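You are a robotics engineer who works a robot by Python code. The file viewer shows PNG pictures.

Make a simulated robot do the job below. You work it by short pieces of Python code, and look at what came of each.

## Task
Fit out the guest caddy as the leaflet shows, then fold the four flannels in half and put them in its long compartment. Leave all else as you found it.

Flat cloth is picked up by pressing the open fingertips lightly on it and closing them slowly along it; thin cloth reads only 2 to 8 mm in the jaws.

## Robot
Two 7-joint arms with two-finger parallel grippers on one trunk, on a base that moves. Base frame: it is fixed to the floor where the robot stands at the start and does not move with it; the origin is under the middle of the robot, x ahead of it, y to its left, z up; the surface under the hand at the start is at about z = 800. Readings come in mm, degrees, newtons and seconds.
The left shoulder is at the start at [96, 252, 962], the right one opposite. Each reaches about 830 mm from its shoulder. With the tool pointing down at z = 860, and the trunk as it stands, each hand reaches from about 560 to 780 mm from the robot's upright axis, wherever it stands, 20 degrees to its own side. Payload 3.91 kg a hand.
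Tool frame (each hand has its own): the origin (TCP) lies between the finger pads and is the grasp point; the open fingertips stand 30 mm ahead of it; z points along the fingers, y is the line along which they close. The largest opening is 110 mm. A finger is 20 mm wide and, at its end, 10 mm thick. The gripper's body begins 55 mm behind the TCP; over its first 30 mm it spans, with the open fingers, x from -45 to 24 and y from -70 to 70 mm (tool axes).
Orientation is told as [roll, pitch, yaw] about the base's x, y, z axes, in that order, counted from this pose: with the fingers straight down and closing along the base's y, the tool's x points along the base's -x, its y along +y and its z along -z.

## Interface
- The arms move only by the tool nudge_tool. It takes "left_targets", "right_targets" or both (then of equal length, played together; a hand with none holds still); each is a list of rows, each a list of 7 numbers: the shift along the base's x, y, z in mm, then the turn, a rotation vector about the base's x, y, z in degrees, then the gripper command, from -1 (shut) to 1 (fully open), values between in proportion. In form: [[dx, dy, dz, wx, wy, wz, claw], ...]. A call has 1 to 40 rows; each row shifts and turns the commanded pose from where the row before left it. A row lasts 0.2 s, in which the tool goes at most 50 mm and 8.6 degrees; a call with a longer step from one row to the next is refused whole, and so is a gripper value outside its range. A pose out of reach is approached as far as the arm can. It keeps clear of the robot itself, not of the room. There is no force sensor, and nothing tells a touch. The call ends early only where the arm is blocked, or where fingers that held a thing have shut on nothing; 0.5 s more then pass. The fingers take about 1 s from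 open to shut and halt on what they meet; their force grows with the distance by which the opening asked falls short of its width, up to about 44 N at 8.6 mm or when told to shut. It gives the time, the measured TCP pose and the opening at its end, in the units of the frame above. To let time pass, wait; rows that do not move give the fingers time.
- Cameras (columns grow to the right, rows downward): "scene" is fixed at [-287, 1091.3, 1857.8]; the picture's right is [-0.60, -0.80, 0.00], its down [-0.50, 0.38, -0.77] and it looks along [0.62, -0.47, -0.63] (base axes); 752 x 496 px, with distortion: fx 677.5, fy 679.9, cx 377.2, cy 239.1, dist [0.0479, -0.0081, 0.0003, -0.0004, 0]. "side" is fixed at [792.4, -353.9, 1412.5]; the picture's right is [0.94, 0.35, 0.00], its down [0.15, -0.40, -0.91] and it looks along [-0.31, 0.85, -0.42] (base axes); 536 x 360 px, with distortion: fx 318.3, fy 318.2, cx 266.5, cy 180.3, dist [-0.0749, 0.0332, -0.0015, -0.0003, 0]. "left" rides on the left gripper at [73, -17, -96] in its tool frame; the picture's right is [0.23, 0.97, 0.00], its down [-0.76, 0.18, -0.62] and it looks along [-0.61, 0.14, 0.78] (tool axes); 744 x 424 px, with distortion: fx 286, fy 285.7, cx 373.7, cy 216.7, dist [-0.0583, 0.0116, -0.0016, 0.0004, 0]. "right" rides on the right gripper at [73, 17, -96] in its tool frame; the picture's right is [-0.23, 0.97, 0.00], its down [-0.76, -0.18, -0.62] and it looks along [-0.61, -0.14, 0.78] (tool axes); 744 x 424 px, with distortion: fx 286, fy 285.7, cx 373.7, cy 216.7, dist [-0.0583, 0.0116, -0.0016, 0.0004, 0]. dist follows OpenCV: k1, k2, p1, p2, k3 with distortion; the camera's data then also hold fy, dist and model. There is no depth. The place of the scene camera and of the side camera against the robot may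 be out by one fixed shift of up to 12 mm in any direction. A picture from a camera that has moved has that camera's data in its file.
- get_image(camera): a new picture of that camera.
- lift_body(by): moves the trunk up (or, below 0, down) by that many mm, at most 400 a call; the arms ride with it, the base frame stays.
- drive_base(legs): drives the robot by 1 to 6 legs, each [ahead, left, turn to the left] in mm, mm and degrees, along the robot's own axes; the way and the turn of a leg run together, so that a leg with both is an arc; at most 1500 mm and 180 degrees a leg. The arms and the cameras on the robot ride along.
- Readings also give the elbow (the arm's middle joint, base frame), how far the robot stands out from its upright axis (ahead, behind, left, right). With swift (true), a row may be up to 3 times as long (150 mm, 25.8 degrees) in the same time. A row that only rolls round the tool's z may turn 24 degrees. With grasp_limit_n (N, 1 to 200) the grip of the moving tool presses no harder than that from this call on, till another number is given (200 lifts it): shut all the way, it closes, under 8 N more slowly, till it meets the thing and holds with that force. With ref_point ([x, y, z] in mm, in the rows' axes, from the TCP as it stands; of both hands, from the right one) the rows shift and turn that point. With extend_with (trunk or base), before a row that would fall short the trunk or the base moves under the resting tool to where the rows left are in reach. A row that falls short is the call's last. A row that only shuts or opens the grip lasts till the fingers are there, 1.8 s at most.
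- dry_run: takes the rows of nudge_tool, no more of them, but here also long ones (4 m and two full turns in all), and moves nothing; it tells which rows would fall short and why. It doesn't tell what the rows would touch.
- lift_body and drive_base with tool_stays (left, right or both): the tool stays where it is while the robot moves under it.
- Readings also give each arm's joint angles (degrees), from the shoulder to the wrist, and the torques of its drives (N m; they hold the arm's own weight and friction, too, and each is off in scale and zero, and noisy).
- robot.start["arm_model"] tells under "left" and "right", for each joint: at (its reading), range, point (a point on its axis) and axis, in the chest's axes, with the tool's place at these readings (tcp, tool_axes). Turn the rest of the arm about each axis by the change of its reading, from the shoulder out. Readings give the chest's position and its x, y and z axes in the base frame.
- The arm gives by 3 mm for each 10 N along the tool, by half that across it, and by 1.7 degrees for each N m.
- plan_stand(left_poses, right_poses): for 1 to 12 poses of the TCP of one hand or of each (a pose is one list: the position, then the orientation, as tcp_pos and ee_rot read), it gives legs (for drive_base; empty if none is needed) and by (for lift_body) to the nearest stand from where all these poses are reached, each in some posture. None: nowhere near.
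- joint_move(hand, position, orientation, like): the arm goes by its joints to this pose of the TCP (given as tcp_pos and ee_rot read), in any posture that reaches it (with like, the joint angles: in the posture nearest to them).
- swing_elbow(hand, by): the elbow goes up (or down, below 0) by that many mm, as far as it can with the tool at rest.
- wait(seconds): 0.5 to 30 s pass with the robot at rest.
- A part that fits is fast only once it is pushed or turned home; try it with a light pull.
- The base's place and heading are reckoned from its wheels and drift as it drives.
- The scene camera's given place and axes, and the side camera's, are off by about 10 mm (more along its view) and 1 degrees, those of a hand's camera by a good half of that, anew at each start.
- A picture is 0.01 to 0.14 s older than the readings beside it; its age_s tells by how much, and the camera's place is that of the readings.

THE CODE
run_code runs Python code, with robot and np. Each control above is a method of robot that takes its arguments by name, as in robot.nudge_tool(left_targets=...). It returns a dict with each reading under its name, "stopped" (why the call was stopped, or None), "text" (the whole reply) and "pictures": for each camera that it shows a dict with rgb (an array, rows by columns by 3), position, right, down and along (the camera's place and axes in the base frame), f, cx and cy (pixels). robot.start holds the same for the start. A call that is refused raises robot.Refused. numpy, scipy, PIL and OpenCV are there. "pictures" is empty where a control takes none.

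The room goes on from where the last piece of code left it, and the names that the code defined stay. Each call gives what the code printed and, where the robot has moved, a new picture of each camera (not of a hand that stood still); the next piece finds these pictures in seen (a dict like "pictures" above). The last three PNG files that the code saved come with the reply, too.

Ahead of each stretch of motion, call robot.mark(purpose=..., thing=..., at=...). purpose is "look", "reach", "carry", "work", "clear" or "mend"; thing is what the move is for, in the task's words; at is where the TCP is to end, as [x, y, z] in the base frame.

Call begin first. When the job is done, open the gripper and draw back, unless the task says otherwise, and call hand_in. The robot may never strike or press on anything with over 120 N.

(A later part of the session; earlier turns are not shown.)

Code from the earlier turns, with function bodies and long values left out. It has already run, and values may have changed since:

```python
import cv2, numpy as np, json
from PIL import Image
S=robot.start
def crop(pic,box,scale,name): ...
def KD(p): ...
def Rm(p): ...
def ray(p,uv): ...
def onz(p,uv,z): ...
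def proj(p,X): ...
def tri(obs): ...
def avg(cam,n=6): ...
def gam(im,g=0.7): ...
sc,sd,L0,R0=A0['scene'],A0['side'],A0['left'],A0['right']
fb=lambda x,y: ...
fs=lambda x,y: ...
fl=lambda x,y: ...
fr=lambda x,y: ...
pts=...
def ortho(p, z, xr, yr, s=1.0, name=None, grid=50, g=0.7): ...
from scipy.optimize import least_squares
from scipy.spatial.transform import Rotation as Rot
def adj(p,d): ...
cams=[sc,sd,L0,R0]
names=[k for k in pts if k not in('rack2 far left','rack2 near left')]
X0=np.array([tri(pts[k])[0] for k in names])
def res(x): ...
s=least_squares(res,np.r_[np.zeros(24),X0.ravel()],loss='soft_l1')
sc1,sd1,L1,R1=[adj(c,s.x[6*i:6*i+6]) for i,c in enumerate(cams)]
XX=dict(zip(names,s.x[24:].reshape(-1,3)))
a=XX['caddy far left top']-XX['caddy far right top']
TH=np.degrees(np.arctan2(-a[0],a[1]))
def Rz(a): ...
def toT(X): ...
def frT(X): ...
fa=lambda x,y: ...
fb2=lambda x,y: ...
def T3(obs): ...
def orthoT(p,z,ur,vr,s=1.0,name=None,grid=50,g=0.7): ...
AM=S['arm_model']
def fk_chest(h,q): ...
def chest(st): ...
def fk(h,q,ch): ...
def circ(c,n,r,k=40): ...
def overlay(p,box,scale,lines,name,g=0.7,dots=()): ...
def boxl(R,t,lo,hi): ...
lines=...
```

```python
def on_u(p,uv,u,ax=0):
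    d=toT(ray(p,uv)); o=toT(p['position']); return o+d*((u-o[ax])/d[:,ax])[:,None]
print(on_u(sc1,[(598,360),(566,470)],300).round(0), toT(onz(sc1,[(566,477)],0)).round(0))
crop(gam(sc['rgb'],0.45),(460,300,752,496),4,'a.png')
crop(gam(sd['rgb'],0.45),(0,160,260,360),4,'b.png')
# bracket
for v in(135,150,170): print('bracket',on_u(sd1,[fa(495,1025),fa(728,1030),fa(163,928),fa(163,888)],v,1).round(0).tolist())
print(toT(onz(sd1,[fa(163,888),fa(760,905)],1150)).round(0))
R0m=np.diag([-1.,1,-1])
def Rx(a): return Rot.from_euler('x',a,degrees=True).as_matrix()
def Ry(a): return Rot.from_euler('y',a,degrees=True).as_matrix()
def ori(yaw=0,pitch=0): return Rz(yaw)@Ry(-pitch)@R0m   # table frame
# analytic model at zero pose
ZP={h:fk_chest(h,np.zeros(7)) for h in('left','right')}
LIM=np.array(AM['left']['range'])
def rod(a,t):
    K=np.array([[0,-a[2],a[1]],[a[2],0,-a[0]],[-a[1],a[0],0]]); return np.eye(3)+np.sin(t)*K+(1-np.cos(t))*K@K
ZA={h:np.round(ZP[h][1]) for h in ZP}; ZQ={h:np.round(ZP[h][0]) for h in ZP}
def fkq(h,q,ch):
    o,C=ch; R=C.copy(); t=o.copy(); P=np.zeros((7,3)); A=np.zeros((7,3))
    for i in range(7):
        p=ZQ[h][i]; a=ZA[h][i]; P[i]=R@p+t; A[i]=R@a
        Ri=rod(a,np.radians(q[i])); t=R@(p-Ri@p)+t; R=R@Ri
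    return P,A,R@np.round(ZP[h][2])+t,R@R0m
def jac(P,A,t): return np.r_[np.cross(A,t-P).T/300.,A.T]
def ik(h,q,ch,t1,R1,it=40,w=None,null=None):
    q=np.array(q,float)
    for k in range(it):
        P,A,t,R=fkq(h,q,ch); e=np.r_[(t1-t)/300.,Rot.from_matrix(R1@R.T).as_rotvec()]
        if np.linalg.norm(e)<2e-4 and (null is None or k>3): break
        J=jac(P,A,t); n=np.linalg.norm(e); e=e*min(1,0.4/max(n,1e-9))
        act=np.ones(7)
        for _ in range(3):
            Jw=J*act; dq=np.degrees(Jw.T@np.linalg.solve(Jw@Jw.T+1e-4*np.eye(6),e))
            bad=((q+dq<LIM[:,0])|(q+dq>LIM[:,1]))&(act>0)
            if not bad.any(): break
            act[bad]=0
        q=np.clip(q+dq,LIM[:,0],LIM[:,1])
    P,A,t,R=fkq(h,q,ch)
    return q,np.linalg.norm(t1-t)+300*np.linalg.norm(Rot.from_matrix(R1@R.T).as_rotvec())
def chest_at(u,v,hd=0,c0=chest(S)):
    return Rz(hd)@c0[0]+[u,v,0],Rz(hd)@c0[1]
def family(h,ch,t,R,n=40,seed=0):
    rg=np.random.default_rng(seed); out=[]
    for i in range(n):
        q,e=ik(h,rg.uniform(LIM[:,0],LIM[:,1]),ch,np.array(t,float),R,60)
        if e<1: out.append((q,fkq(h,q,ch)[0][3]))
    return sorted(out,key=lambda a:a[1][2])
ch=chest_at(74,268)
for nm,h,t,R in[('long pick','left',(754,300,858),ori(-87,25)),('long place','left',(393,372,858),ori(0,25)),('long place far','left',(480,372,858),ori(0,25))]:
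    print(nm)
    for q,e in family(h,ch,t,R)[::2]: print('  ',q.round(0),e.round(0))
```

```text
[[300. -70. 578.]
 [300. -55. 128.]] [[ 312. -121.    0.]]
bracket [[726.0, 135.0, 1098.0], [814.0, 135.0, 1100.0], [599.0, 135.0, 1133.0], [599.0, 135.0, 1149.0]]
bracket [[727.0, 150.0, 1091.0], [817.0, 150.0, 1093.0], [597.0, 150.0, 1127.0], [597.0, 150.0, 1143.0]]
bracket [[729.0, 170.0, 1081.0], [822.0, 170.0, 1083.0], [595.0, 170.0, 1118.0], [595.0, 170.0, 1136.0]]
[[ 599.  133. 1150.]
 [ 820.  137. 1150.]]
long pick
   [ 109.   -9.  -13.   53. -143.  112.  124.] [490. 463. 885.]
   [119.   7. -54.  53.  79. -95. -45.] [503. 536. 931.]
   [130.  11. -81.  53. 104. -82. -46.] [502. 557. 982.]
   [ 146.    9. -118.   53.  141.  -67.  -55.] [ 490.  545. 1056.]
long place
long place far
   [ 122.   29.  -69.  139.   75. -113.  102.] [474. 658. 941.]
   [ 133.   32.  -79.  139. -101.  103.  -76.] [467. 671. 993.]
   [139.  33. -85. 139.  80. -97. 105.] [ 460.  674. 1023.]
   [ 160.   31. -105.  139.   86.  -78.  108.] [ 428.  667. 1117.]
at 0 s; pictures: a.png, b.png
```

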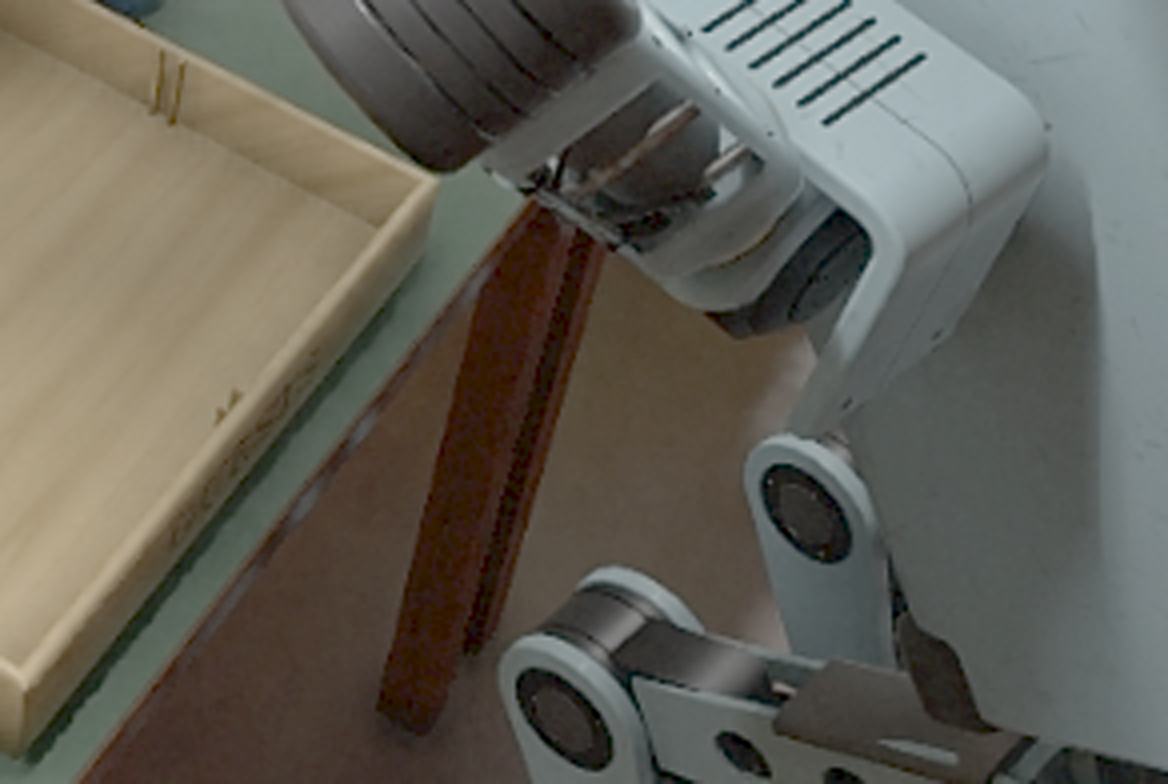

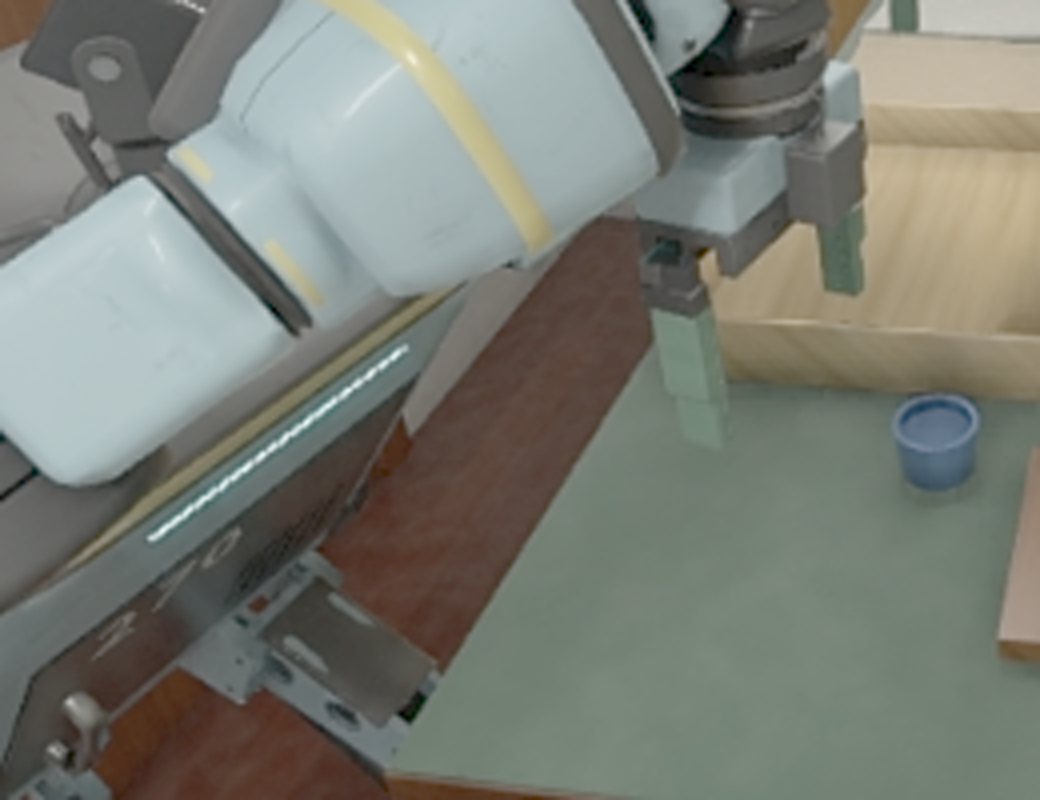

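```python
from scipy.spatial.transform import Slerp
TZ=805
ENV={'table':((266,-140,760),(812,1100,TZ)),'wall':((817,-2000,0),(900,2000,2500)),
'shelf':((599,133,1133),(817,621,1150)),'brR':((725,140,1085),(817,185,1133)),'brL':((725,570,1085),(817,615,1133)),
'leaf1':((603,168,1150),(817,585,1230)),'leaf2':((645,168,1230),(817,585,1420)),
'cadF':((575,197,TZ),(582,558,862)),'cadN':((290,197,TZ),(297,558,862)),'cadR':((290,197,TZ),(582,204,862)),'cadL':((290,551,TZ),(582,558,862)),
'orange':((617,346,TZ),(646,375,908)),'pink':((602,213,TZ),(626,237,892)),'teal':((738,28,TZ),(774,64,920)),'tumbler':((609,261,TZ),(665,317,892)),
'dish':((481,97,TZ),(538,154,840)),'soap':((614,148,TZ),(658,192,826)),'long':((747,119,TZ),(765,396,873)),'short':((700,172,TZ),(714,341,875)),
'rack3':((620,424,TZ),(778,558,825)),'knob3':((693,521,TZ),(707,535,870)),'rack2':((575,-33,TZ),(710,125,823)),'knob2':((679,48,TZ),(693,62,868))}
def gridbox(lo,hi,st=12):
    ax=[np.linspace(a,b,max(2,int(np.ceil(abs(b-a)/st))+1)) for a,b in zip(lo,hi)]
    return np.array(np.meshgrid(*ax)).reshape(3,-1).T
def hand_pts(h,op):
    cy=-17 if h=='left' else 17
    f=np.r_[gridbox((-10,op/2,-10),(10,op/2+11,30),10),gridbox((-11,op/2,-60),(11,op/2+17,-10),10)]
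    return {'finger':np.r_[f,f*[1,-1,1]],'body':np.r_[gridbox((-24,-56,-110),(24,56,-57)),gridbox((-45,-22,-115),(-24,22,-55))],
            'cam':gridbox((-22,-22,-26),(22,22,3))@np.array([[-.76,.18,-.62],[.23,.97,0],[-.61,.14,.78]] if h=='left' else [[-.76,-.18,-.62],[-.23,.97,0],[-.61,-.14,.78]])+[73,cy,-96]}
def bdist(X,lo,hi):
    d=np.maximum(np.array(lo)-X,X-np.array(hi)); return np.linalg.norm(np.maximum(d,0),axis=1)+np.minimum(d.max(1),0)
def parts(h,q,ch,op,held=None):
    P,A,t,R=fkq(h,q,ch); out={k:(v@R.T+t,0) for k,v in hand_pts(h,op).items()}
    if held is not None: out['held']=(held@R.T+t,0)
    f=P[4]-P[5]; f/=np.linalg.norm(f)
    out['neck']=(t-np.outer([115,135,155],R[:,2]),34)
    out['drum']=(np.r_[circ(P[5]+37*A[5],A[5],33,16),circ(P[5]-37*A[5],A[5],33,16),circ(P[5],A[5],33,16)],0)
    out['fore']=(np.concatenate([circ(P[5]+d*f,f,r,24) for d,r in((62,64),(85,66),(110,65),(140,60),(180,46),(220,42),(260,42))]),0)
    out['elbow']=(P[3][None],62)
    out['upper']=(np.linspace(P[1],P[3],6),60)
    return out
def clear(h,q,ch,op,held=None,skip=()):
    r={}
    for k,(X,rad) in parts(h,q,ch,op,held).items():
        for e,(lo,hi) in ENV.items():
            if e in skip or (k,e) in skip: continue
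            r[(k,e)]=bdist(X,lo,hi).min()-rad
    return r
def interp(w,st=20,sa=4):
    out=[]
    for a,b in zip(w[:-1],w[1:]):
        rv=Rot.from_matrix(b[1]@a[1].T).as_rotvec()
        n=max(1,int(np.ceil(max(np.linalg.norm(np.array(b[0])-a[0])/st,np.degrees(np.linalg.norm(rv))/sa))))
        out.append([(np.array(a[0])+(np.array(b[0])-a[0])*k/n,Rot.from_rotvec(rv*k/n).as_matrix()@a[1]) for k in range(1,n+1)])
    return out
def sim(h,q,ch,w,op=30,held=None,skip=(),thr=25,quiet=False):
    P,A,t,R=fkq(h,q,ch)
    for i,seg in enumerate(interp([(t,R)]+[(np.array(a[0],float),a[1]) for a in w])):
        mn={}; em=0
        for t,R in seg:
            q,e=ik(h,q,ch,t,R); em=max(em,e)
            for k,v in clear(h,q,ch,op,held,skip).items(): mn[k]=min(mn.get(k,1e9),v)
        if not quiet: print(i,np.round(t),'q',q.round(0),'elb',fkq(h,q,ch)[0][3].round(0),'err%.0f'%em,{'%s/%s'%k:int(v) for k,v in mn.items() if v<thr})
    return q
def chT(st):
    o,C=chest(st); return toT(o),Rz(-TH)@C
ch0=chT(S); qL=np.array(S['left_joint angles']); qR=np.array(S['right_joint angles'])
def ori2(yaw,pitch,tilt): return Ry(-tilt)@ori(yaw,pitch)
for pitch in(0,20):
  for v in (300,215):
    print('pitch',pitch,'v',v)
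    q=sim('left',qL,ch0,[((560,v+20,990),ori2(-60,pitch,25)),((700,v,935),ori2(-87,pitch,45)),((748,v,905),ori2(-87,pitch,25)),((755,v,880),ori2(-87,pitch,5)),((756,v,853),ori2(-87,pitch,0))],skip=[('finger','long')])
    q=sim('left',q,ch0,[((756,v,875),ori2(-87,pitch,0)),((745,v,915),ori2(-87,pitch,35)),((690,v,960),ori2(-87,pitch,55)),((560,v+20,990),ori2(-87,pitch,30)),((436+257-v,372,950),ori2(0,pitch,0)),((436+257-v,372,853),ori2(0,pitch,0))],op=5,skip=['long'])
```

```text
pitch 0 v 300
0 [560. 320. 990.] q [ 46. 117.  11. 115. 105. -77. -17.] elb [ 236.  504. 1119.] err0 {}
1 [700. 300. 935.] q [ 18. 122.  18. 107.  80. -46. -29.] elb [ 312.  467. 1125.] err0 {'finger/tumbler': 15, 'finger/short': 20, 'drum/shelf': 19}
2 [748. 300. 905.] q [ -3. 132.  29.  80. 112. -56. -57.] elb [ 382.  407. 1122.] err0 {'finger/short': 7, 'drum/shelf': 12, 'fore/shelf': -7, 'fore/leaf1': -6}
3 [755. 300. 880.] q [-19. 141.  35.  54. 128. -78. -73.] elb [ 435.  351. 1091.] err0 {'finger/short': 14, 'body/wall': 10, 'drum/shelf': 17, 'fore/shelf': -8, 'fore/leaf1': -8}
4 [756. 300. 853.] q [-25. 143.  36.  47. 131. -81. -76.] elb [ 451.  336. 1070.] err0 {'finger/table': 17, 'finger/short': 8, 'body/wall': 3, 'drum/wall': 21, 'fore/shelf': -3, 'fore/leaf1': 13}
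0 [756. 300. 875.] q [-23. 144.  36.  45. 131. -84. -77.] elb [ 449.  332. 1077.] err0 {'finger/short': 21, 'body/wall': 3, 'drum/wall': 21, 'fore/shelf': -7, 'fore/leaf1': 9}
1 [745. 300. 915.] q [  4. 130.  23.  89. 101. -46. -47.] elb [ 360.  424. 1131.] err0 {'finger/short': 23, 'body/wall': 9, 'drum/shelf': 17, 'fore/shelf': -8, 'fore/leaf1': -7}
2 [690. 300. 960.] q [ 26. 121.  11. 114.  65. -42. -16.] elb [ 289.  477. 1129.] err0 {'drum/shelf': 14, 'fore/shelf': 2, 'fore/leaf1': 12}
3 [560. 320. 990.] q [ 52. 122.   1. 119. 105. -66. -43.] elb [ 212.  496. 1142.] err0 {}
4 [393. 372. 950.] q [ 71. 141. -27. 128. 133. -78.  21.] elb [ 102.  462. 1186.] err0 {}
5 [393. 372. 853.] q [ 66. 136. -38. 137. 119. -62.  28.] elb [ 134.  480. 1172.] err0 {'finger/table': 17}
pitch 0 v 215
0 [560. 235. 990.] q [ 33. 129.  21. 118. 111. -68.  -6.] elb [ 262.  453. 1178.] err0 {}
1 [700. 215. 935.] q [ 11. 136.  22. 108.  79. -43. -13.] elb [ 343.  404. 1169.] err0 {'finger/short': 20, 'drum/shelf': 21}
2 [748. 215. 905.] q [ -6. 141.  32.  81. 112. -55. -47.] elb [ 403.  361. 1138.] err0 {'finger/short': 7, 'drum/shelf': 10, 'fore/shelf': -7, 'fore/leaf1': -11}
3 [755. 215. 880.] q [-21. 146.  43.  57. 125. -78. -63.] elb [ 448.  318. 1091.] err0 {'finger/short': 14, 'body/wall': 10, 'neck/brR': 19, 'drum/shelf': 15, 'drum/brR': -9, 'fore/shelf': -8, 'fore/leaf1': -12}
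4 [756. 215. 853.] q [-29. 147.  51.  50. 121. -84. -64.] elb [ 463.  310. 1060.] err0 {'finger/table': 17, 'finger/short': 8, 'body/wall': 3, 'drum/wall': 16, 'drum/brR': -3, 'fore/shelf': -1, 'fore/leaf1': 15}
0 [756. 215. 875.] q [-28. 147.  53.  48. 120. -87. -65.] elb [ 462.  308. 1065.] err0 {'finger/short': 21, 'body/wall': 3, 'drum/wall': 16, 'drum/brR': -6, 'fore/shelf': -2, 'fore/leaf1': 14}
1 [745. 215. 915.] q [ -9. 131.  45.  91.  89. -57. -33.] elb [ 395.  404. 1107.] err0 {'finger/short': 23, 'body/wall': 9, 'neck/brR': 20, 'drum/shelf': 14, 'drum/brR': -10, 'fore/shelf': -8, 'fore/leaf1': -2}
2 [690. 215. 960.] q [  3. 121.  41. 115.  60. -58.  -9.] elb [ 345.  456. 1104.] err0 {'drum/shelf': 12, 'fore/shelf': -2, 'fore/leaf1': 10}
3 [560. 235. 990.] q [ 20. 115.  43. 122.  96. -81. -26.] elb [ 295.  488. 1106.] err0 {}
4 [478. 372. 950.] q [  57.   95.    9.  114.  108. -114.   42.] elb [ 254.  537. 1007.] err0 {}
5 [478. 372. 853.] q [ 76. 103. -30. 122. 103. -92.  39.] elb [ 221.  542. 1027.] err0 {'finger/table': 17}
pitch 20 v 300
0 [560. 320. 990.] q [ 82. 100. -16. 118. 102. -73. -23.] elb [ 225.  542. 1018.] err0 {}
1 [700. 300. 935.] q [ 85.  69. -18. 102.  74. -74. -61.] elb [341. 491. 898.] err0 {'finger/tumbler': 15, 'finger/short': 19, 'body/orange': 19, 'elbow/cadN': -6, 'elbow/cadL': 5, 'upper/cadN': -10, 'upper/cadL': 7}
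2 [748. 300. 905.] q [104.  55. -29.  75.  73. -93. -69.] elb [413. 426. 905.] err0 {'finger/short': 8, 'body/orange': 17, 'elbow/cadN': 3, 'elbow/cadL': 15, 'upper/cadN': -10, 'upper/cadL': 17}
3 [755. 300. 880.] q [ 116.   45.  -37.   50.   71. -107.  -74.] elb [452. 373. 937.] err0 {'finger/short': 11, 'body/wall': 11, 'upper/cadN': 10}
4 [756. 300. 853.] q [ 117.   42.  -39.   43.   71. -108.  -77.] elb [459. 359. 937.] err0 {'finger/table': 16, 'finger/short': 8, 'body/wall': 4, 'body/short': 23, 'fore/orange': 16}
0 [756. 300. 875.] q [ 120.   42.  -39.   41.   70. -110.  -77.] elb [462. 354. 951.] err0 {'finger/short': 21, 'body/wall': 4}
1 [745. 300. 915.] q [ 98.  59. -26.  85.  73. -84. -68.] elb [392. 447. 895.] err0 {'finger/short': 22, 'body/wall': 10, 'upper/cadN': 0}
2 [690. 300. 960.] q [ 77.  75. -13. 108.  73. -63. -59.] elb [314. 510. 911.] err0 {'body/orange': 19, 'elbow/cadN': -10, 'elbow/cadL': 1, 'upper/cadN': -10, 'upper/cadL': 3}
3 [560. 320. 990.] q [ 77.  98. -10. 115. 107. -77. -53.] elb [ 235.  541. 1014.] err0 {'elbow/cadN': 0, 'elbow/cadL': 7, 'upper/cadN': 1, 'upper/cadL': 9}
4 [393. 372. 950.] q [ 89. 141. -35. 139. 121. -67.  27.] elb [  39.  481. 1136.] err0 {}
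5 [393. 372. 853.] q [ 85. 136. -51. 143. 104. -54.  32.] elb [  71.  499. 1127.] err27 {'finger/table': 20}
pitch 20 v 215
0 [560. 235. 990.] q [ 45. 112.  15. 124. 104. -59.  -9.] elb [ 244.  513. 1097.] err0 {}
1 [700. 215. 935.] q [ 11. 122.  24. 107.  93. -31. -39.] elb [ 329.  462. 1115.] err0 {'finger/short': 19}
2 [748. 215. 905.] q [ -9. 130.  38.  81. 125. -49. -64.] elb [ 392.  411. 1102.] err0 {'finger/short': 8, 'fore/shelf': -8, 'fore/leaf1': 5}
3 [755. 215. 880.] q [-22. 139.  44.  57. 140. -71. -73.] elb [ 438.  357. 1079.] err0 {'finger/short': 11, 'body/wall': 11, 'fore/shelf': -8, 'fore/leaf1': 4}
4 [756. 215. 853.] q [-27. 141.  44.  51. 143. -76. -75.] elb [ 452.  342. 1060.] err0 {'finger/table': 16, 'finger/short': 8, 'body/wall': 4, 'body/short': 23, 'cam/long': 23, 'cam/short': 24, 'drum/wall': 24, 'fore/shelf': 9}
0 [756. 215. 875.] q [-25. 142.  45.  49. 143. -78. -74.] elb [ 450.  339. 1068.] err0 {'finger/short': 21, 'body/wall': 4, 'drum/wall': 24, 'fore/shelf': 3, 'fore/leaf1': 20}
1 [745. 215. 915.] q [ -3. 127.  33.  89. 116. -37. -58.] elb [ 373.  427. 1109.] err0 {'finger/short': 22, 'body/wall': 10, 'fore/shelf': -8, 'fore/leaf1': 4}
2 [690. 215. 960.] q [ 20. 122.  16. 113.  72. -24. -20.] elb [ 307.  467. 1130.] err0 {'fore/shelf': 3, 'fore/leaf1': 17}
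3 [560. 235. 990.] q [ 47. 119.   8. 121. 117. -53. -45.] elb [ 232.  498. 1132.] err0 {}
4 [478. 372. 950.] q [ 64. 141. -27. 127. 125. -54.  24.] elb [ 124.  454. 1199.] err0 {}
5 [478. 372. 853.] q [ 55. 139. -35. 134. 108. -37.  35.] elb [ 167.  457. 1198.] err0 {'finger/table': 16}
at 0 s; pictures: none, as the robot has not moved
```

```python
def tool_pose(st,h):
    r=st[h+'_ee_rot']; return np.array(st[h+'_tcp_pos'],float),Rot.from_euler('xyz',r,degrees=True).as_matrix()@R0m
def in_tool(p,st,h):
    t,R=tool_pose(st,h); q=dict(p); q['position']=(np.array(p['position'])-t)@R
    for k in('right','down','along'): q[k]=np.array(p[k])@R
    return q
Lt=in_tool(L0,S,'left'); Rt=in_tool(R0,S,'right')
print({k:np.round(Lt[k],3) for k in('position','right','down','along')});print({k:np.round(Rt[k],3) for k in('position','right','down','along')})
def on_pl(p,uv,ax,val):
    d=ray(p,uv); o=np.array(p['position']); return o+d*((val-o[ax])/d[:,ax])[:,None]
for x in(20,24): print(x,on_pl(Lt,[(133,252),(630,325),(48,350),(695,412)],0,x).round(1).tolist(),on_pl(Rt,[(122,317),(685,235),(60,417)],0,x).round(1).tolist())
crop(gam(L0['rgb']),(0,100,744,424),2,'a.png');crop(gam(R0['rgb']),(0,100,744,424),2,'b.png')
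tR=toT(S['right_tcp_pos']); 
for base in[(74,400,0),(74,350,0),(60,420,5)]:
    print(base)
    ch=chest_at(*base)
    q=qR.copy()
    # base moves under resting tool
    for k in np.linspace(0,1,20):
        c=chest_at(base[0]*k,base[1]*k,-TH*(1-k)+base[2]*k); q,e=ik('right',q,c,tR,ori(-TH,0))
    print(q.round(0),e,fkq('right',q,ch)[0][3].round(0))
    v=320;pitch=0
    q=sim('right',q,ch,[((560,v,990),ori2(-60,pitch,25)),((700,v,935),ori2(-87,pitch,45)),((746,v,905),ori2(-87,pitch,25)),((752,v,880),ori2(-87,pitch,5)),((753,v,853),ori2(-87,pitch,0))],skip=[('finger','long')])
    q=sim('right',q,ch,[((753,v,875),ori2(-87,pitch,0)),((745,v,915),ori2(-87,pitch,35)),((690,v,960),ori2(-87,pitch,55)),((560,v+20,990),ori2(-87,pitch,30)),((436+257-v,372,950),ori2(0,pitch,0)),((436+257-v,372,853),ori2(0,pitch,0))],op=5,skip=['long'])
print(robot.plan_stand(right_poses=[list(frT((753,320,853)))+[0,0,TH-87],list(frT((373,372,853)))+[0,0,TH]]))
print(robot.plan_stand(left_poses=[list(frT((753,320,853)))+[0,0,TH-87],list(frT((373,372,853)))+[0,0,TH]]))
```

```text
{'position': array([ 73.186, -17.262, -96.154]), 'right': array([0.229, 0.974, 0.001]), 'down': array([-0.762,  0.18 , -0.622]), 'along': array([-0.605,  0.141,  0.783])}
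{'position': array([ 72.651,  16.947, -96.518]), 'right': array([-0.225,  0.974,  0.001]), 'down': array([-0.763, -0.176, -0.622]), 'along': array([-0.606, -0.141,  0.783])}
20 [[20.0, -57.8, -54.9], [20.0, 69.2, -55.2], [20.0, -57.5, -76.5], [20.0, 69.2, -76.8]] [[20.0, -68.8, -53.8], [20.0, 72.5, -54.1], [20.0, -64.9, -78.8]]
24 [[24.0, -54.7, -58.0], [24.0, 62.7, -58.3], [24.0, -54.4, -78.0], [24.0, 62.7, -78.3]] [[24.0, -62.3, -57.1], [24.0, 68.3, -57.3], [24.0, -58.7, -80.2]]
(74, 400, 0)
[ 168.   75.  -93.   98.  -73.  115. -137.] 102.00199267327811 [ 259. -166. 1036.]
0 [560. 320. 990.] q [166.  28. -97. 112. -79.  85. -37.] elb [ 413.   19. 1153.] err0 {}
1 [700. 320. 935.] q [ 157.   24. -107.  103. -111.   71.   -8.] elb [ 450.   37. 1108.] err0 {'finger/orange': 22, 'finger/tumbler': 16, 'finger/short': 20, 'fore/shelf': 10, 'fore/leaf1': 24}
2 [746. 320. 905.] q [ 150.   17. -104.   77.  -89.   75.  -33.] elb [ 475.   77. 1078.] err0 {'finger/short': 6, 'drum/shelf': 9, 'fore/shelf': -8, 'fore/leaf1': 1}
3 [752. 320. 880.] q [ 144.    8. -102.   53.  -75.   89.  -50.] elb [ 493.  131. 1048.] err0 {'finger/short': 11, 'body/wall': 13, 'drum/shelf': 12, 'fore/shelf': -8, 'fore/leaf1': 4}
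4 [753. 320. 853.] q [ 140.    5. -102.   46.  -74.   91.  -54.] elb [ 498.  147. 1029.] err0 {'finger/table': 18, 'finger/short': 5, 'body/wall': 6, 'cam/wall': 23, 'drum/wall': 15, 'fore/shelf': 13}
0 [753. 320. 875.] q [ 142.    4. -101.   44.  -73.   93.  -55.] elb [ 496.  152. 1039.] err0 {'finger/short': 18, 'body/wall': 6, 'cam/wall': 23, 'drum/wall': 15, 'fore/shelf': 7, 'fore/leaf1': 24}
1 [745. 320. 915.] q [ 153.   20. -107.   86.  -99.   69.  -23.] elb [ 466.   63. 1092.] err0 {'finger/short': 21, 'body/wall': 11, 'drum/shelf': 13, 'fore/shelf': -8, 'fore/leaf1': 3}
2 [690. 320. 960.] q [ 161.   25. -110.  110. -120.   71.    1.] elb [ 437.   33. 1127.] err0 {'drum/shelf': 12, 'fore/shelf': -7, 'fore/leaf1': 7}
3 [560. 340. 990.] q [168.  25. -98. 114. -83.  83.  -5.] elb [ 412.   36. 1164.] err0 {}
4 [373. 372. 950.] q [158.  18. -80. 125. -56.  89. -71.] elb [ 450.   73. 1129.] err0 {}
5 [373. 372. 853.] q [150.  16. -91. 133. -70.  80. -65.] elb [ 474.   84. 1087.] err0 {'finger/table': 17}
(74, 350, 0)
[ 168.   71.  -92.  103.  -67.  115. -128.] 83.49553875117583 [ 274. -207. 1049.]
0 [560. 320. 990.] q [167.  19. -97. 107. -78.  84. -34.] elb [ 423.   17. 1166.] err0 {}
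1 [700. 320. 935.] q [ 159.   15. -109.   98. -108.   70.   -5.] elb [ 456.   37. 1123.] err0 {'finger/orange': 22, 'finger/tumbler': 16, 'finger/short': 20, 'fore/shelf': 6, 'fore/leaf1': 20}
2 [746. 320. 905.] q [ 150.    9. -106.   71.  -87.   74.  -31.] elb [ 481.   73. 1083.] err0 {'finger/short': 6, 'drum/shelf': 9, 'fore/shelf': -8, 'fore/leaf1': -1}
3 [752. 320. 880.] q [ 143.   -1. -103.   43.  -74.   89.  -50.] elb [ 492.  132. 1045.] err0 {'finger/short': 11, 'body/wall': 13, 'drum/shelf': 12, 'fore/shelf': -8, 'fore/leaf1': 3}
4 [753. 320. 853.] q [ 140.   -5. -103.   35.  -72.   92.  -55.] elb [ 494.  153. 1023.] err0 {'finger/table': 18, 'finger/short': 5, 'body/wall': 6, 'cam/wall': 23, 'drum/wall': 15, 'fore/shelf': 14}
0 [753. 320. 875.] q [ 141.   -6. -102.   32.  -72.   94.  -56.] elb [ 491.  161. 1032.] err0 {'finger/short': 18, 'body/wall': 6, 'cam/wall': 23, 'drum/wall': 15, 'fore/shelf': 8}
1 [745. 320. 915.] q [ 154.   11. -109.   81.  -95.   68.  -21.] elb [ 472.   60. 1100.] err0 {'finger/short': 21, 'body/wall': 11, 'drum/shelf': 13, 'fore/shelf': -8, 'fore/leaf1': 0}
2 [690. 320. 960.] q [ 164.   15. -113.  104. -116.   69.    5.] elb [ 442.   36. 1147.] err0 {'drum/shelf': 11, 'fore/shelf': -7, 'fore/leaf1': 2}
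3 [560. 340. 990.] q [170.  16. -99. 108. -81.  81.  -3.] elb [ 418.   36. 1178.] err0 {}
4 [373. 372. 950.] q [158.   9. -80. 117. -57.  88. -70.] elb [ 456.   75. 1133.] err0 {}
5 [373. 372. 853.] q [151.   7. -91. 125. -70.  79. -65.] elb [ 478.   86. 1092.] err0 {'finger/table': 17}
(60, 420, 5)
[ 169.   82.  -93.   97.  -78.  115. -142.] 136.34658841638736 [ 264. -142. 1011.]
0 [560. 320. 990.] q [166.  37. -96. 116. -81.  89. -37.] elb [ 418.   19. 1133.] err0 {}
1 [700. 320. 935.] q [ 155.   35. -105.  108. -113.   75.  -11.] elb [ 452.   34. 1088.] err0 {'finger/orange': 22, 'finger/tumbler': 16, 'finger/short': 20, 'fore/shelf': 14}
2 [746. 320. 905.] q [ 149.   27. -103.   82.  -92.   77.  -33.] elb [ 478.   76. 1069.] err0 {'finger/short': 6, 'drum/shelf': 9, 'fore/shelf': -8, 'fore/leaf1': 5}
3 [752. 320. 880.] q [ 144.   19. -101.   59.  -78.   89.  -48.] elb [ 497.  126. 1046.] err0 {'finger/short': 11, 'body/wall': 13, 'drum/shelf': 12, 'fore/shelf': -8, 'fore/leaf1': 7}
4 [753. 320. 853.] q [ 141.   16. -101.   54.  -76.   91.  -52.] elb [ 503.  140. 1029.] err0 {'finger/table': 17, 'finger/short': 5, 'body/wall': 6, 'cam/wall': 23, 'drum/wall': 15, 'fore/shelf': 14}
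0 [753. 320. 875.] q [ 142.   16. -101.   52.  -75.   93.  -53.] elb [ 501.  144. 1039.] err0 {'finger/short': 18, 'body/wall': 6, 'cam/wall': 23, 'drum/wall': 15, 'fore/shelf': 7, 'fore/brR': 24, 'fore/leaf1': 24}
1 [745. 320. 915.] q [ 152.   30. -106.   91. -102.   72.  -24.] elb [ 469.   61. 1078.] err0 {'finger/short': 21, 'body/wall': 11, 'drum/shelf': 13, 'fore/shelf': -8, 'fore/leaf1': 7}
2 [690. 320. 960.] q [ 159.   36. -108.  114. -123.   75.   -3.] elb [ 442.   28. 1102.] err0 {'drum/shelf': 12, 'fore/shelf': -4, 'fore/leaf1': 10}
3 [560. 340. 990.] q [166.  34. -97. 118. -85.  87.  -6.] elb [ 421.   35. 1142.] err0 {}
4 [373. 372. 950.] q [157.  27. -80. 130. -55.  91. -70.] elb [ 454.   75. 1120.] err0 {}
5 [373. 372. 853.] q [149.  26. -90. 138. -70.  82. -65.] elb [ 478.   84. 1075.] err0 {'finger/table': 17}
{'stopped': None, 'text': 'legs: [[0.0, 225.0, 0.0], [0.0, 0.0, 60.0]]\nby: 0.0', 'legs': [[0.0, 225.0, 0.0], [0.0, 0.0, 60.0]], 'by': 0.0, 'pictures': {}}
{'stopped': None, 'text': 'legs: [[0.0, 0.0, -30.0]]\nby: 0.0', 'legs': [[0.0, 0.0, -30.0]], 'by': 0.0, 'pictures': {}}
at 0 s; pictures: scene, side, a.png, b.png
```

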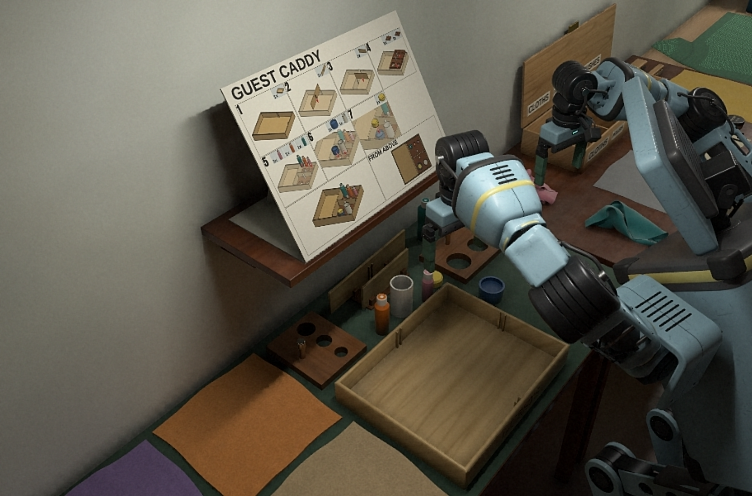

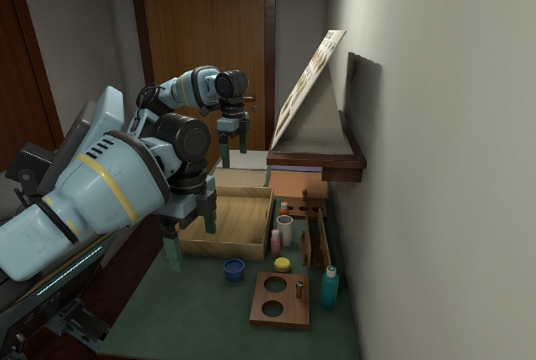

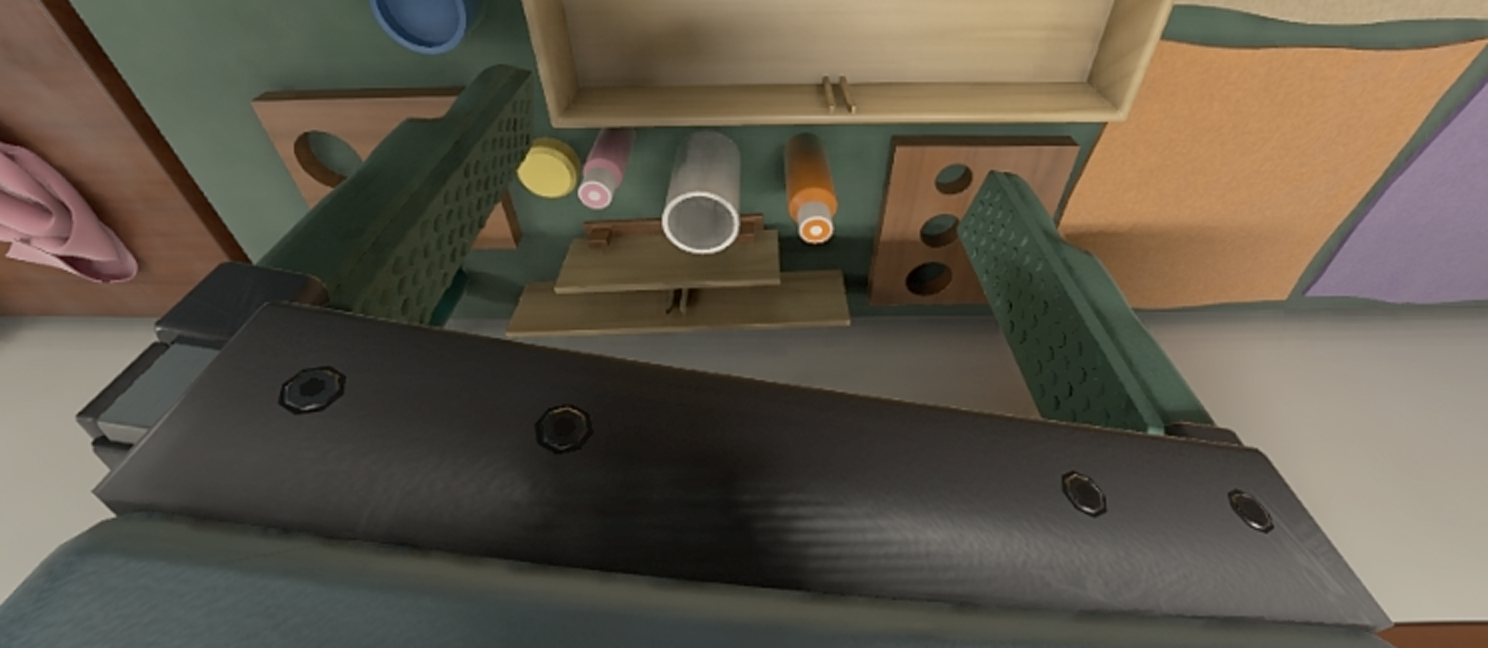

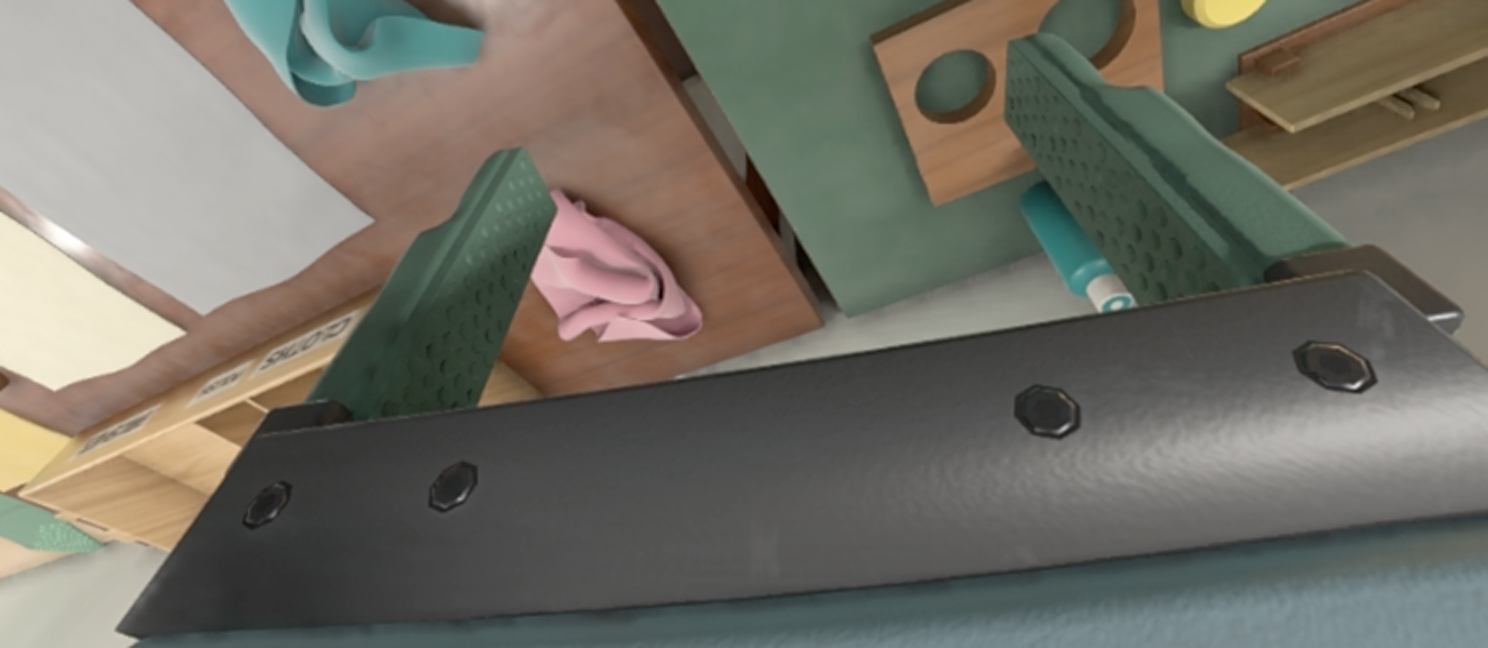

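```python
from scipy.ndimage import gaussian_filter1d
OFF=np.zeros(3)   # table frame origin in the reckoned base frame
def toT(X): return (np.array(X,float)-OFF)@Rz(TH)
def frT(X): return np.array(X,float)@Rz(TH).T+OFF
def camT(p):
    q=dict(p); q['position']=toT(p['position'])
    for k in('right','down','along'): q[k]=np.array(p[k])@Rz(TH)
    return q
def orthoT(p,z,ur,vr,s=1.0,name=None,grid=50,g=0.7): return ortho(camT(p),z,ur,vr,s,name,grid,g)
ST=dict(S); CLAW={'left':1.0,'right':1.0}
def upd(r):
    for k,v in r.items():
        if k not in('pictures',): ST[k]=v
    return r
def poseT(h,st=None):
    t,R=tool_pose(st or ST,h); return toT(t),Rz(-TH)@R
def claw(op): return float(np.clip(op/55-1,-1,1))
def dense(h,w,vmax,wmax,blend,start=None):
    t,R=start or poseT(h); W=[(t,R,CLAW[h])]
    for a in w:
        W.append((np.array(a[0],float),a[1] if len(a)>1 and a[1] is not None else W[-1][1],claw(a[2]) if len(a)>2 and a[2] is not None else W[-1][2]))
    T=[0]; Q=[Rot.from_matrix(a[1]).as_quat() for a in W]
    for i in range(1,len(W)):
        if Q[i]@Q[i-1]<0: Q[i]=-Q[i]
        d=np.linalg.norm(W[i][0]-W[i-1][0])/vmax; an=np.degrees(Rot.from_matrix(W[i][1]@W[i-1][1].T).magnitude())/wmax
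        T.append(T[-1]+max(d,an,1e-3))
    T=np.array(T); V=np.array([np.r_[a[0],q,a[2]] for a,q in zip(W,Q)])
    s=np.linspace(0,T[-1],400); D=np.array([np.interp(s,T,V[:,k]) for k in range(8)]).T
    if len(W)>2 and blend>0:
        sg=min(blend/(s[1]-s[0]),60); pad=np.r_[2*D[0]-D[:0:-1],D,2*D[-1]-D[-2::-1]]
        D=gaussian_filter1d(pad,sg,axis=0)[399:799]
    return s,D
def sample(s,D,n,ramp=1.5):
    tt=np.linspace(0,n,1000); r=min(ramp,n/2); vel=np.clip(np.minimum(tt,n-tt)/r,0,1); c=np.r_[0,np.cumsum((vel[1:]+vel[:-1])/2)]; c=c/c[-1]*s[-1]
    ss=np.interp(np.arange(n+1),tt,c); E=np.array([np.interp(ss,s,D[:,k]) for k in range(8)]).T
    return [(e[:3],Rot.from_quat(e[3:7]).as_matrix(),float(np.clip(e[7],-1,1))) for e in E]
def torows(Pz):
    rows=[]
    for a,b in zip(Pz[:-1],Pz[1:]):
        rows.append([float(x) for x in np.r_[Rz(TH)@(b[0]-a[0]),np.degrees(Rz(TH)@Rot.from_matrix(b[1]@a[1].T).as_rotvec()),b[2]]])
    return rows
def plan(vmax=36,wmax=7,blend=0.6,ramp=1.5,nmin=1,**W):
    dd={h:dense(h,w,vmax,wmax,blend) for h,w in W.items()}
    n=max(nmin,int(np.ceil(max(s[-1] for s,D in dd.values())+ramp)))
    return {h:sample(s,D,n,ramp) for h,(s,D) in dd.items()}
def chT(st=None):
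    o,C=chest(st or ST); return toT(o),Rz(-TH)@C
def ypr(R):
    return np.round(Rot.from_matrix(R@R0m.T).as_euler('xyz',degrees=True),1)
def rep(hs=('left','right')):
    for h in hs:
        t,R=poseT(h); print(h,t.round(1),ypr(R),'w',ST[h+'_width'],'q',np.round(ST[h+'_joint angles']).tolist(),'elb',toT(ST[h+'_elbow']).round(0),'tq',ST[h+'_joint torques'])
    print('t',ST['clock'],'chest',toT(ST['chest position']).round(1),'stopped:',ST['stopped'])
def check(pl,held=None,skip=(),thr=20,q0=None,op=None):
    for h,Pz in pl.items():
        q=np.array(q0 if q0 is not None else ST[h+'_joint angles'],float); ch=chT(); mn={}; em=0; ez=[]
        for i,(t,R,c) in enumerate(Pz):
            q,e=ik(h,q,ch,t,R); em=max(em,e); ez.append(int(fkq(h,q,ch)[0][3][2]))
            for k,v in clear(h,q,ch,op or (c+1)*55,held,skip).items():
                if v<mn.get(k,(1e9,))[0]: mn[k]=(v,i)
        print(h,len(Pz)-1,'rows; q',q.round(0),'err%.0f'%em,'elbz',ez[::2]+ez[-1:],{'%s/%s'%k:(int(v[0]),v[1]) for k,v in mn.items() if v[0]<thr})
    r=robot.dry_run(**{h+'_targets':torows(Pz) for h,Pz in pl.items()}); print('dry:',r['text'][:600])
def go(pl,**kw):
    r=upd(robot.nudge_tool(**{h+'_targets':torows(Pz) for h,Pz in pl.items()},**kw))
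    for h,Pz in pl.items():
        CLAW[h]=Pz[-1][2]; t,R=poseT(h)
        print(h,'miss',(t-Pz[-1][0]).round(1),round(np.degrees(Rot.from_matrix(R@Pz[-1][1].T).magnitude()),2))
    rep(list(pl)); 
    if r['stopped']: print(r['text'][:800])
    return r
def mark(purpose,thing,at): robot.mark(purpose=purpose,thing=thing,at=[float(x) for x in frT(at)])
# chest outline: points of the chest's front on the mid plane
print(on_pl(sd1,[(102,247),(37,295),(110,262),(80,296),(88,298)],1,0).round(0))
tgt=toT((410,-20,985))
pl=plan(right=[(tgt,ori(-TH-25,0),50)])
check(pl)
```

```text
[[ 309.    0. 1037.]
 [  14.    0.  802.]
 [ 320.    0. 1003.]
 [ 188.    0.  863.]
 [ 214.    0.  867.]]
right 6 rows; q [162.  18. -90. 103. -56.  93. -68.] err0 elbz [1151, 1149, 1146, 1144, 1144] {}
dry: every row is in reach
at 0 s; pictures: scene, side
```

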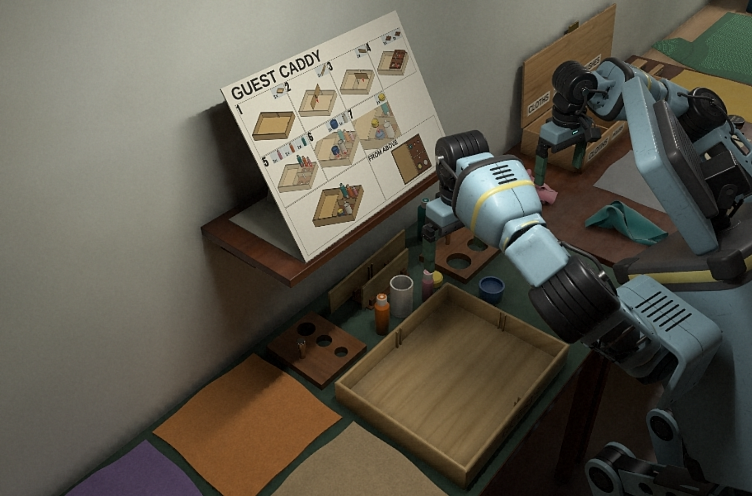

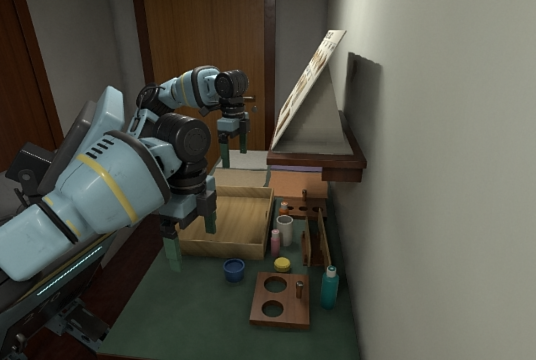

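```python
def dry_at(h,base,w,show=400):
    # waypoints in table frame, robot supposed at base=(u,v,heading); start from the present pose in robot axes
    t,R=tool_pose(ST,h); x,y,hd=ST['robot x, y, heading']; rows=[]
    for a in w:
        t1=Rz(hd)@Rz(-base[2])@(np.array(a[0],float)-[base[0],base[1],0])+[x,y,0]; R1=Rz(hd-base[2])@a[1]
        rows.append([float(x) for x in np.r_[t1-t,np.degrees(Rot.from_matrix(R1@R.T).as_rotvec()),CLAW[h]]]); t,R=t1,R1
    r=robot.dry_run(**{h+'_targets':rows}); return r['text'][:show]
import time
for base in[(45,470,0),(30,440,10),(74,400,0)]:
  for v in(300,228):
    u=757.6-(v-228)*.05
    w=[((540,v,960),ori2(-50,0,25)),((700,v,935),ori2(-87,0,45)),((u,v,853),ori2(-87,0,0)),((690,v,960),ori2(-87,0,55)),((560,v+20,970),ori2(-60,0,30)),((436+257-v,372,925),ori2(0,0,0)),((436+257-v,372,853),ori2(0,0,0))]
    t0=time.time();print(base,v,dry_at('right',base,w),round(time.time()-t0,1))
```

```text
(45, 470, 0) 300 every row is in reach 0.1
(45, 470, 0) 228 every row is in reach 0.1
(30, 440, 10) 300 every row is in reach 0.1
(30, 440, 10) 228 every row is in reach 0.1
(74, 400, 0) 300 right hand would fall short: row 6, 7 (row 6: the arm would meet the robot's body; short by 125.0 mm and 46.0 degrees; another posture of the arm reaches the last pose; with extend_with the robot looks for a place from which the rows are in reach) 0.3
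(74, 400, 0) 228 every row is in reach 0.1
at 0 s; pictures: scene, side
```

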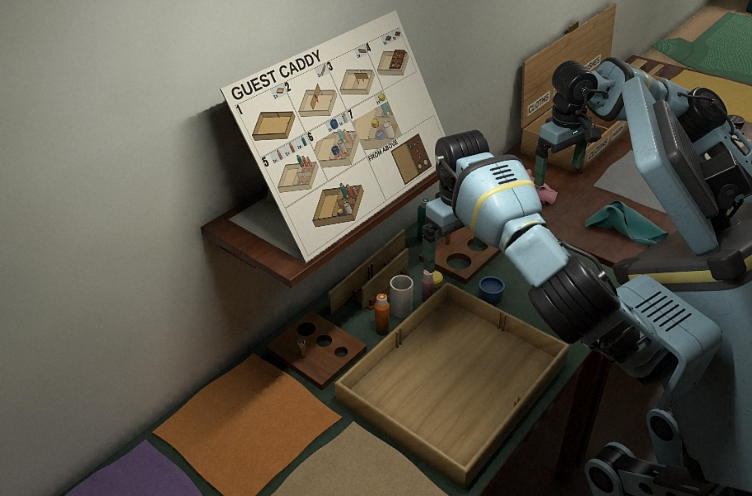

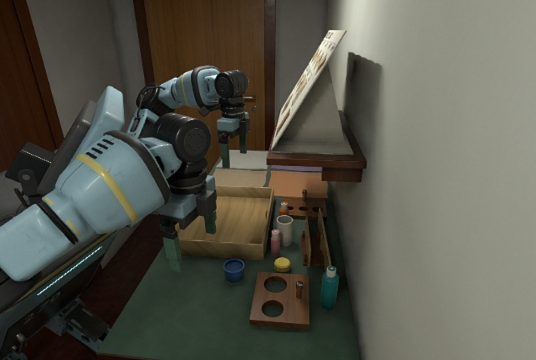

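```python
tasks={
'long':[((540,300,960),ori2(-50,0,25)),((700,300,935),ori2(-87,0,45)),((754,300,853),ori2(-87,0,3)),((690,300,960),ori2(-87,0,55)),((560,320,970),ori2(-60,0,30)),((393,372,925),ori2(0,0,0)),((393,372,853),ori2(0,0,0))],
'short':[((540,300,960),ori2(-50,0,25)),((680,270,935),ori2(-87,0,35)),((706,265,853),ori2(-87,0,0)),((660,270,960),ori2(-87,0,50)),((436,292,925),ori2(-90,0,0)),((436,292,853),ori2(-90,0,0))],
'rack3':[((540,450,960),ori(10,30)),((700,528,862),ori(10,30)),((660,500,925),ori(10,30)),((468,285,930),ori(100,30)),((468,285,868),ori(100,30))],
'rack2':[((600,100,940),ori(0,15)),((686,55,862),ori(0,15)),((660,60,925),ori(0,15)),((405,290,930),ori(0,15)),((405,290,868),ori(0,15))],
'rack2b':[((600,100,940),ori(-30,10)),((686,55,862),ori(-30,10)),((660,60,925),ori(-30,10)),((405,290,930),ori(-30,10)),((405,290,868),ori(-30,10))],
'bottles':[((560,225,940),ori(0,35)),((614,225,875),ori(0,35)),((614,225,945),ori(0,35)),((535,235,945),ori(0,35)),((535,235,880),ori(0,35)),((632,360,950),ori(10,35)),((535,285,890),ori(10,35)),((756,46,900),ori(0,35)),((535,335,900),ori(20,35))],
'tumbler':[((560,289,940),ori(0,30)),((637,289,875),ori(0,30)),((637,289,940),ori(0,30)),((345,245,940),ori(0,30)),((345,245,880),ori(0,30))],
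'dish':[((510,125,900),ori(0,0)),((510,125,850),ori(0,0)),((345,325,930),ori(0,0)),((345,325,860),ori(0,0))]}
for base in[(12,401,10),(0,400,15),(15,380,10),(-70,330,0),(-80,350,10)]:
    print(base)
    for k,w in tasks.items(): print('   ',k,dry_at('right',base,w,200))
```

```text
(12, 401, 10)
    long every row is in reach
    short every row is in reach
    rack3 right hand would fall short: row 4, 5 (row 4: joint 7 at its end (1 is at the shoulder); short by 84.0 mm and 27.0 degrees; another posture of the arm reaches the last pose; with extend_with the robot
    rack2 right hand would fall short: row 5 (row 5: the arm would meet the robot's body; short by 58.0 mm and 0.0 degrees; the last pose is in reach with the trunk moved by -100.0 mm; with extend_with the robo
    rack2b every row is in reach
    bottles every row is in reach
    tumbler right hand would fall short: row 4, 5 (row 4: joint 4 at its end (1 is at the shoulder); short by 96.0 mm and 0.0 degrees; no clear posture reaches the last pose from here; it does with the base 0.0 m
    dish right hand would fall short: row 4 (row 4: the arm would meet the robot's body; short by 66.0 mm and 0.0 degrees; the last pose is in reach with the trunk moved by 50.0 mm; with extend_with the robot 
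(0, 400, 15)
    long every row is in reach
    short every row is in reach
    rack3 right hand would fall short: row 4, 5 (row 4: joint 7 at its end (1 is at the shoulder); short by 84.0 mm and 27.0 degrees; another posture of the arm reaches the last pose; with extend_with the robot
    rack2 right hand would fall short: row 5 (row 5: the arm would meet the robot's body; short by 61.0 mm and 0.0 degrees; the last pose is in reach with the trunk moved by -100.0 mm; with extend_with the robo
    rack2b every row is in reach
    bottles every row is in reach
    tumbler right hand would fall short: row 4, 5 (row 4: joint 4 at its end (1 is at the shoulder); short by 108.0 mm and 0.0 degrees; the last pose is in reach with the trunk moved by -200.0 mm; with extend_wit
    dish right hand would fall short: row 4 (row 4: the arm would meet the robot's body; short by 64.0 mm and 0.0 degrees; the last pose is in reach with the trunk moved by -100.0 mm; with extend_with the robo
(15, 380, 10)
    long every row is in reach
    short every row is in reach
    rack3 right hand would fall short: row 4, 5 (row 4: joint 7 at its end (1 is at the shoulder); short by 75.0 mm and 23.0 degrees; another posture of the arm reaches the last pose; with extend_with the robot
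    rack2 right hand would fall short: row 5 (row 5: the arm would meet the robot's body; short by 58.0 mm and 0.0 degrees; another posture of the arm reaches the last pose; with extend_with the robot looks for
    rack2b every row is in reach
    bottles every row is in reach
    tumbler right hand would fall short: row 4, 5 (row 4: joint 4 at its end (1 is at the shoulder); short by 88.0 mm and 0.0 degrees; no clear posture reaches the last pose from here; it does with the base -71.0
    dish right hand would fall short: row 3, 4 (row 3: the arm would meet the robot's body; short by 10.0 mm and 0.0 degrees; the last pose is in reach with the trunk moved by 50.0 mm; with extend_with the rob
(-70, 330, 0)
    long right hand would fall short: row 3, 4 (row 3: the arm would meet the robot's body; short by 67.0 mm and 28.0 degrees; another posture of the arm reaches the last pose; with extend_with the robot looks
    short right hand would fall short: row 3, 4 (row 3: the arm is stretched; short by 47.0 mm and 19.0 degrees; another posture of the arm reaches the last pose; with extend_with the robot looks for a place fr
    rack3 right hand would fall short: row 2, 3, 4, 5 (row 2: the arm would meet the robot's body; short by 182.0 mm and 0.0 degrees; another posture of the arm reaches the last pose; with extend_with the robot
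    rack2 every row is in reach
    rack2b every row is in reach
    bottles every row is in reach
    tumbler right hand would fall short: row 4, 5 (row 4: the arm would meet the robot's body; short by 35.0 mm and 0.0 degrees; another posture of the arm reaches the last pose; with extend_with the robot looks 
    dish every row is in reach
(-80, 350, 10)
    long right hand would fall short: row 3, 4 (row 3: the arm is stretched; short by 39.0 mm and 16.0 degrees; another posture of the arm reaches the last pose; with extend_with the robot looks for a place fr
    short right hand would fall short: row 3 (row 3: the arm is stretched; short by 16.0 mm and 7.0 degrees; another posture of the arm reaches the last pose; with extend_with the robot looks for a place from w
    rack3 right hand would fall short: row 2, 3, 4, 5 (row 2: the arm would meet the robot's body; short by 58.0 mm and 0.0 degrees; another posture of the arm reaches the last pose; with extend_with the robot 
    rack2 every row is in reach
    rack2b every row is in reach
    bottles every row is in reach
    tumbler right hand would fall short: row 5 (row 5: joint 4 at its end (1 is at the shoulder); short by 31.0 mm and 0.0 degrees; the last pose is in reach with the trunk moved by -100.0 mm; with extend_with th
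    dish every row is in reach
at 0 s; pictures: scene, side
```

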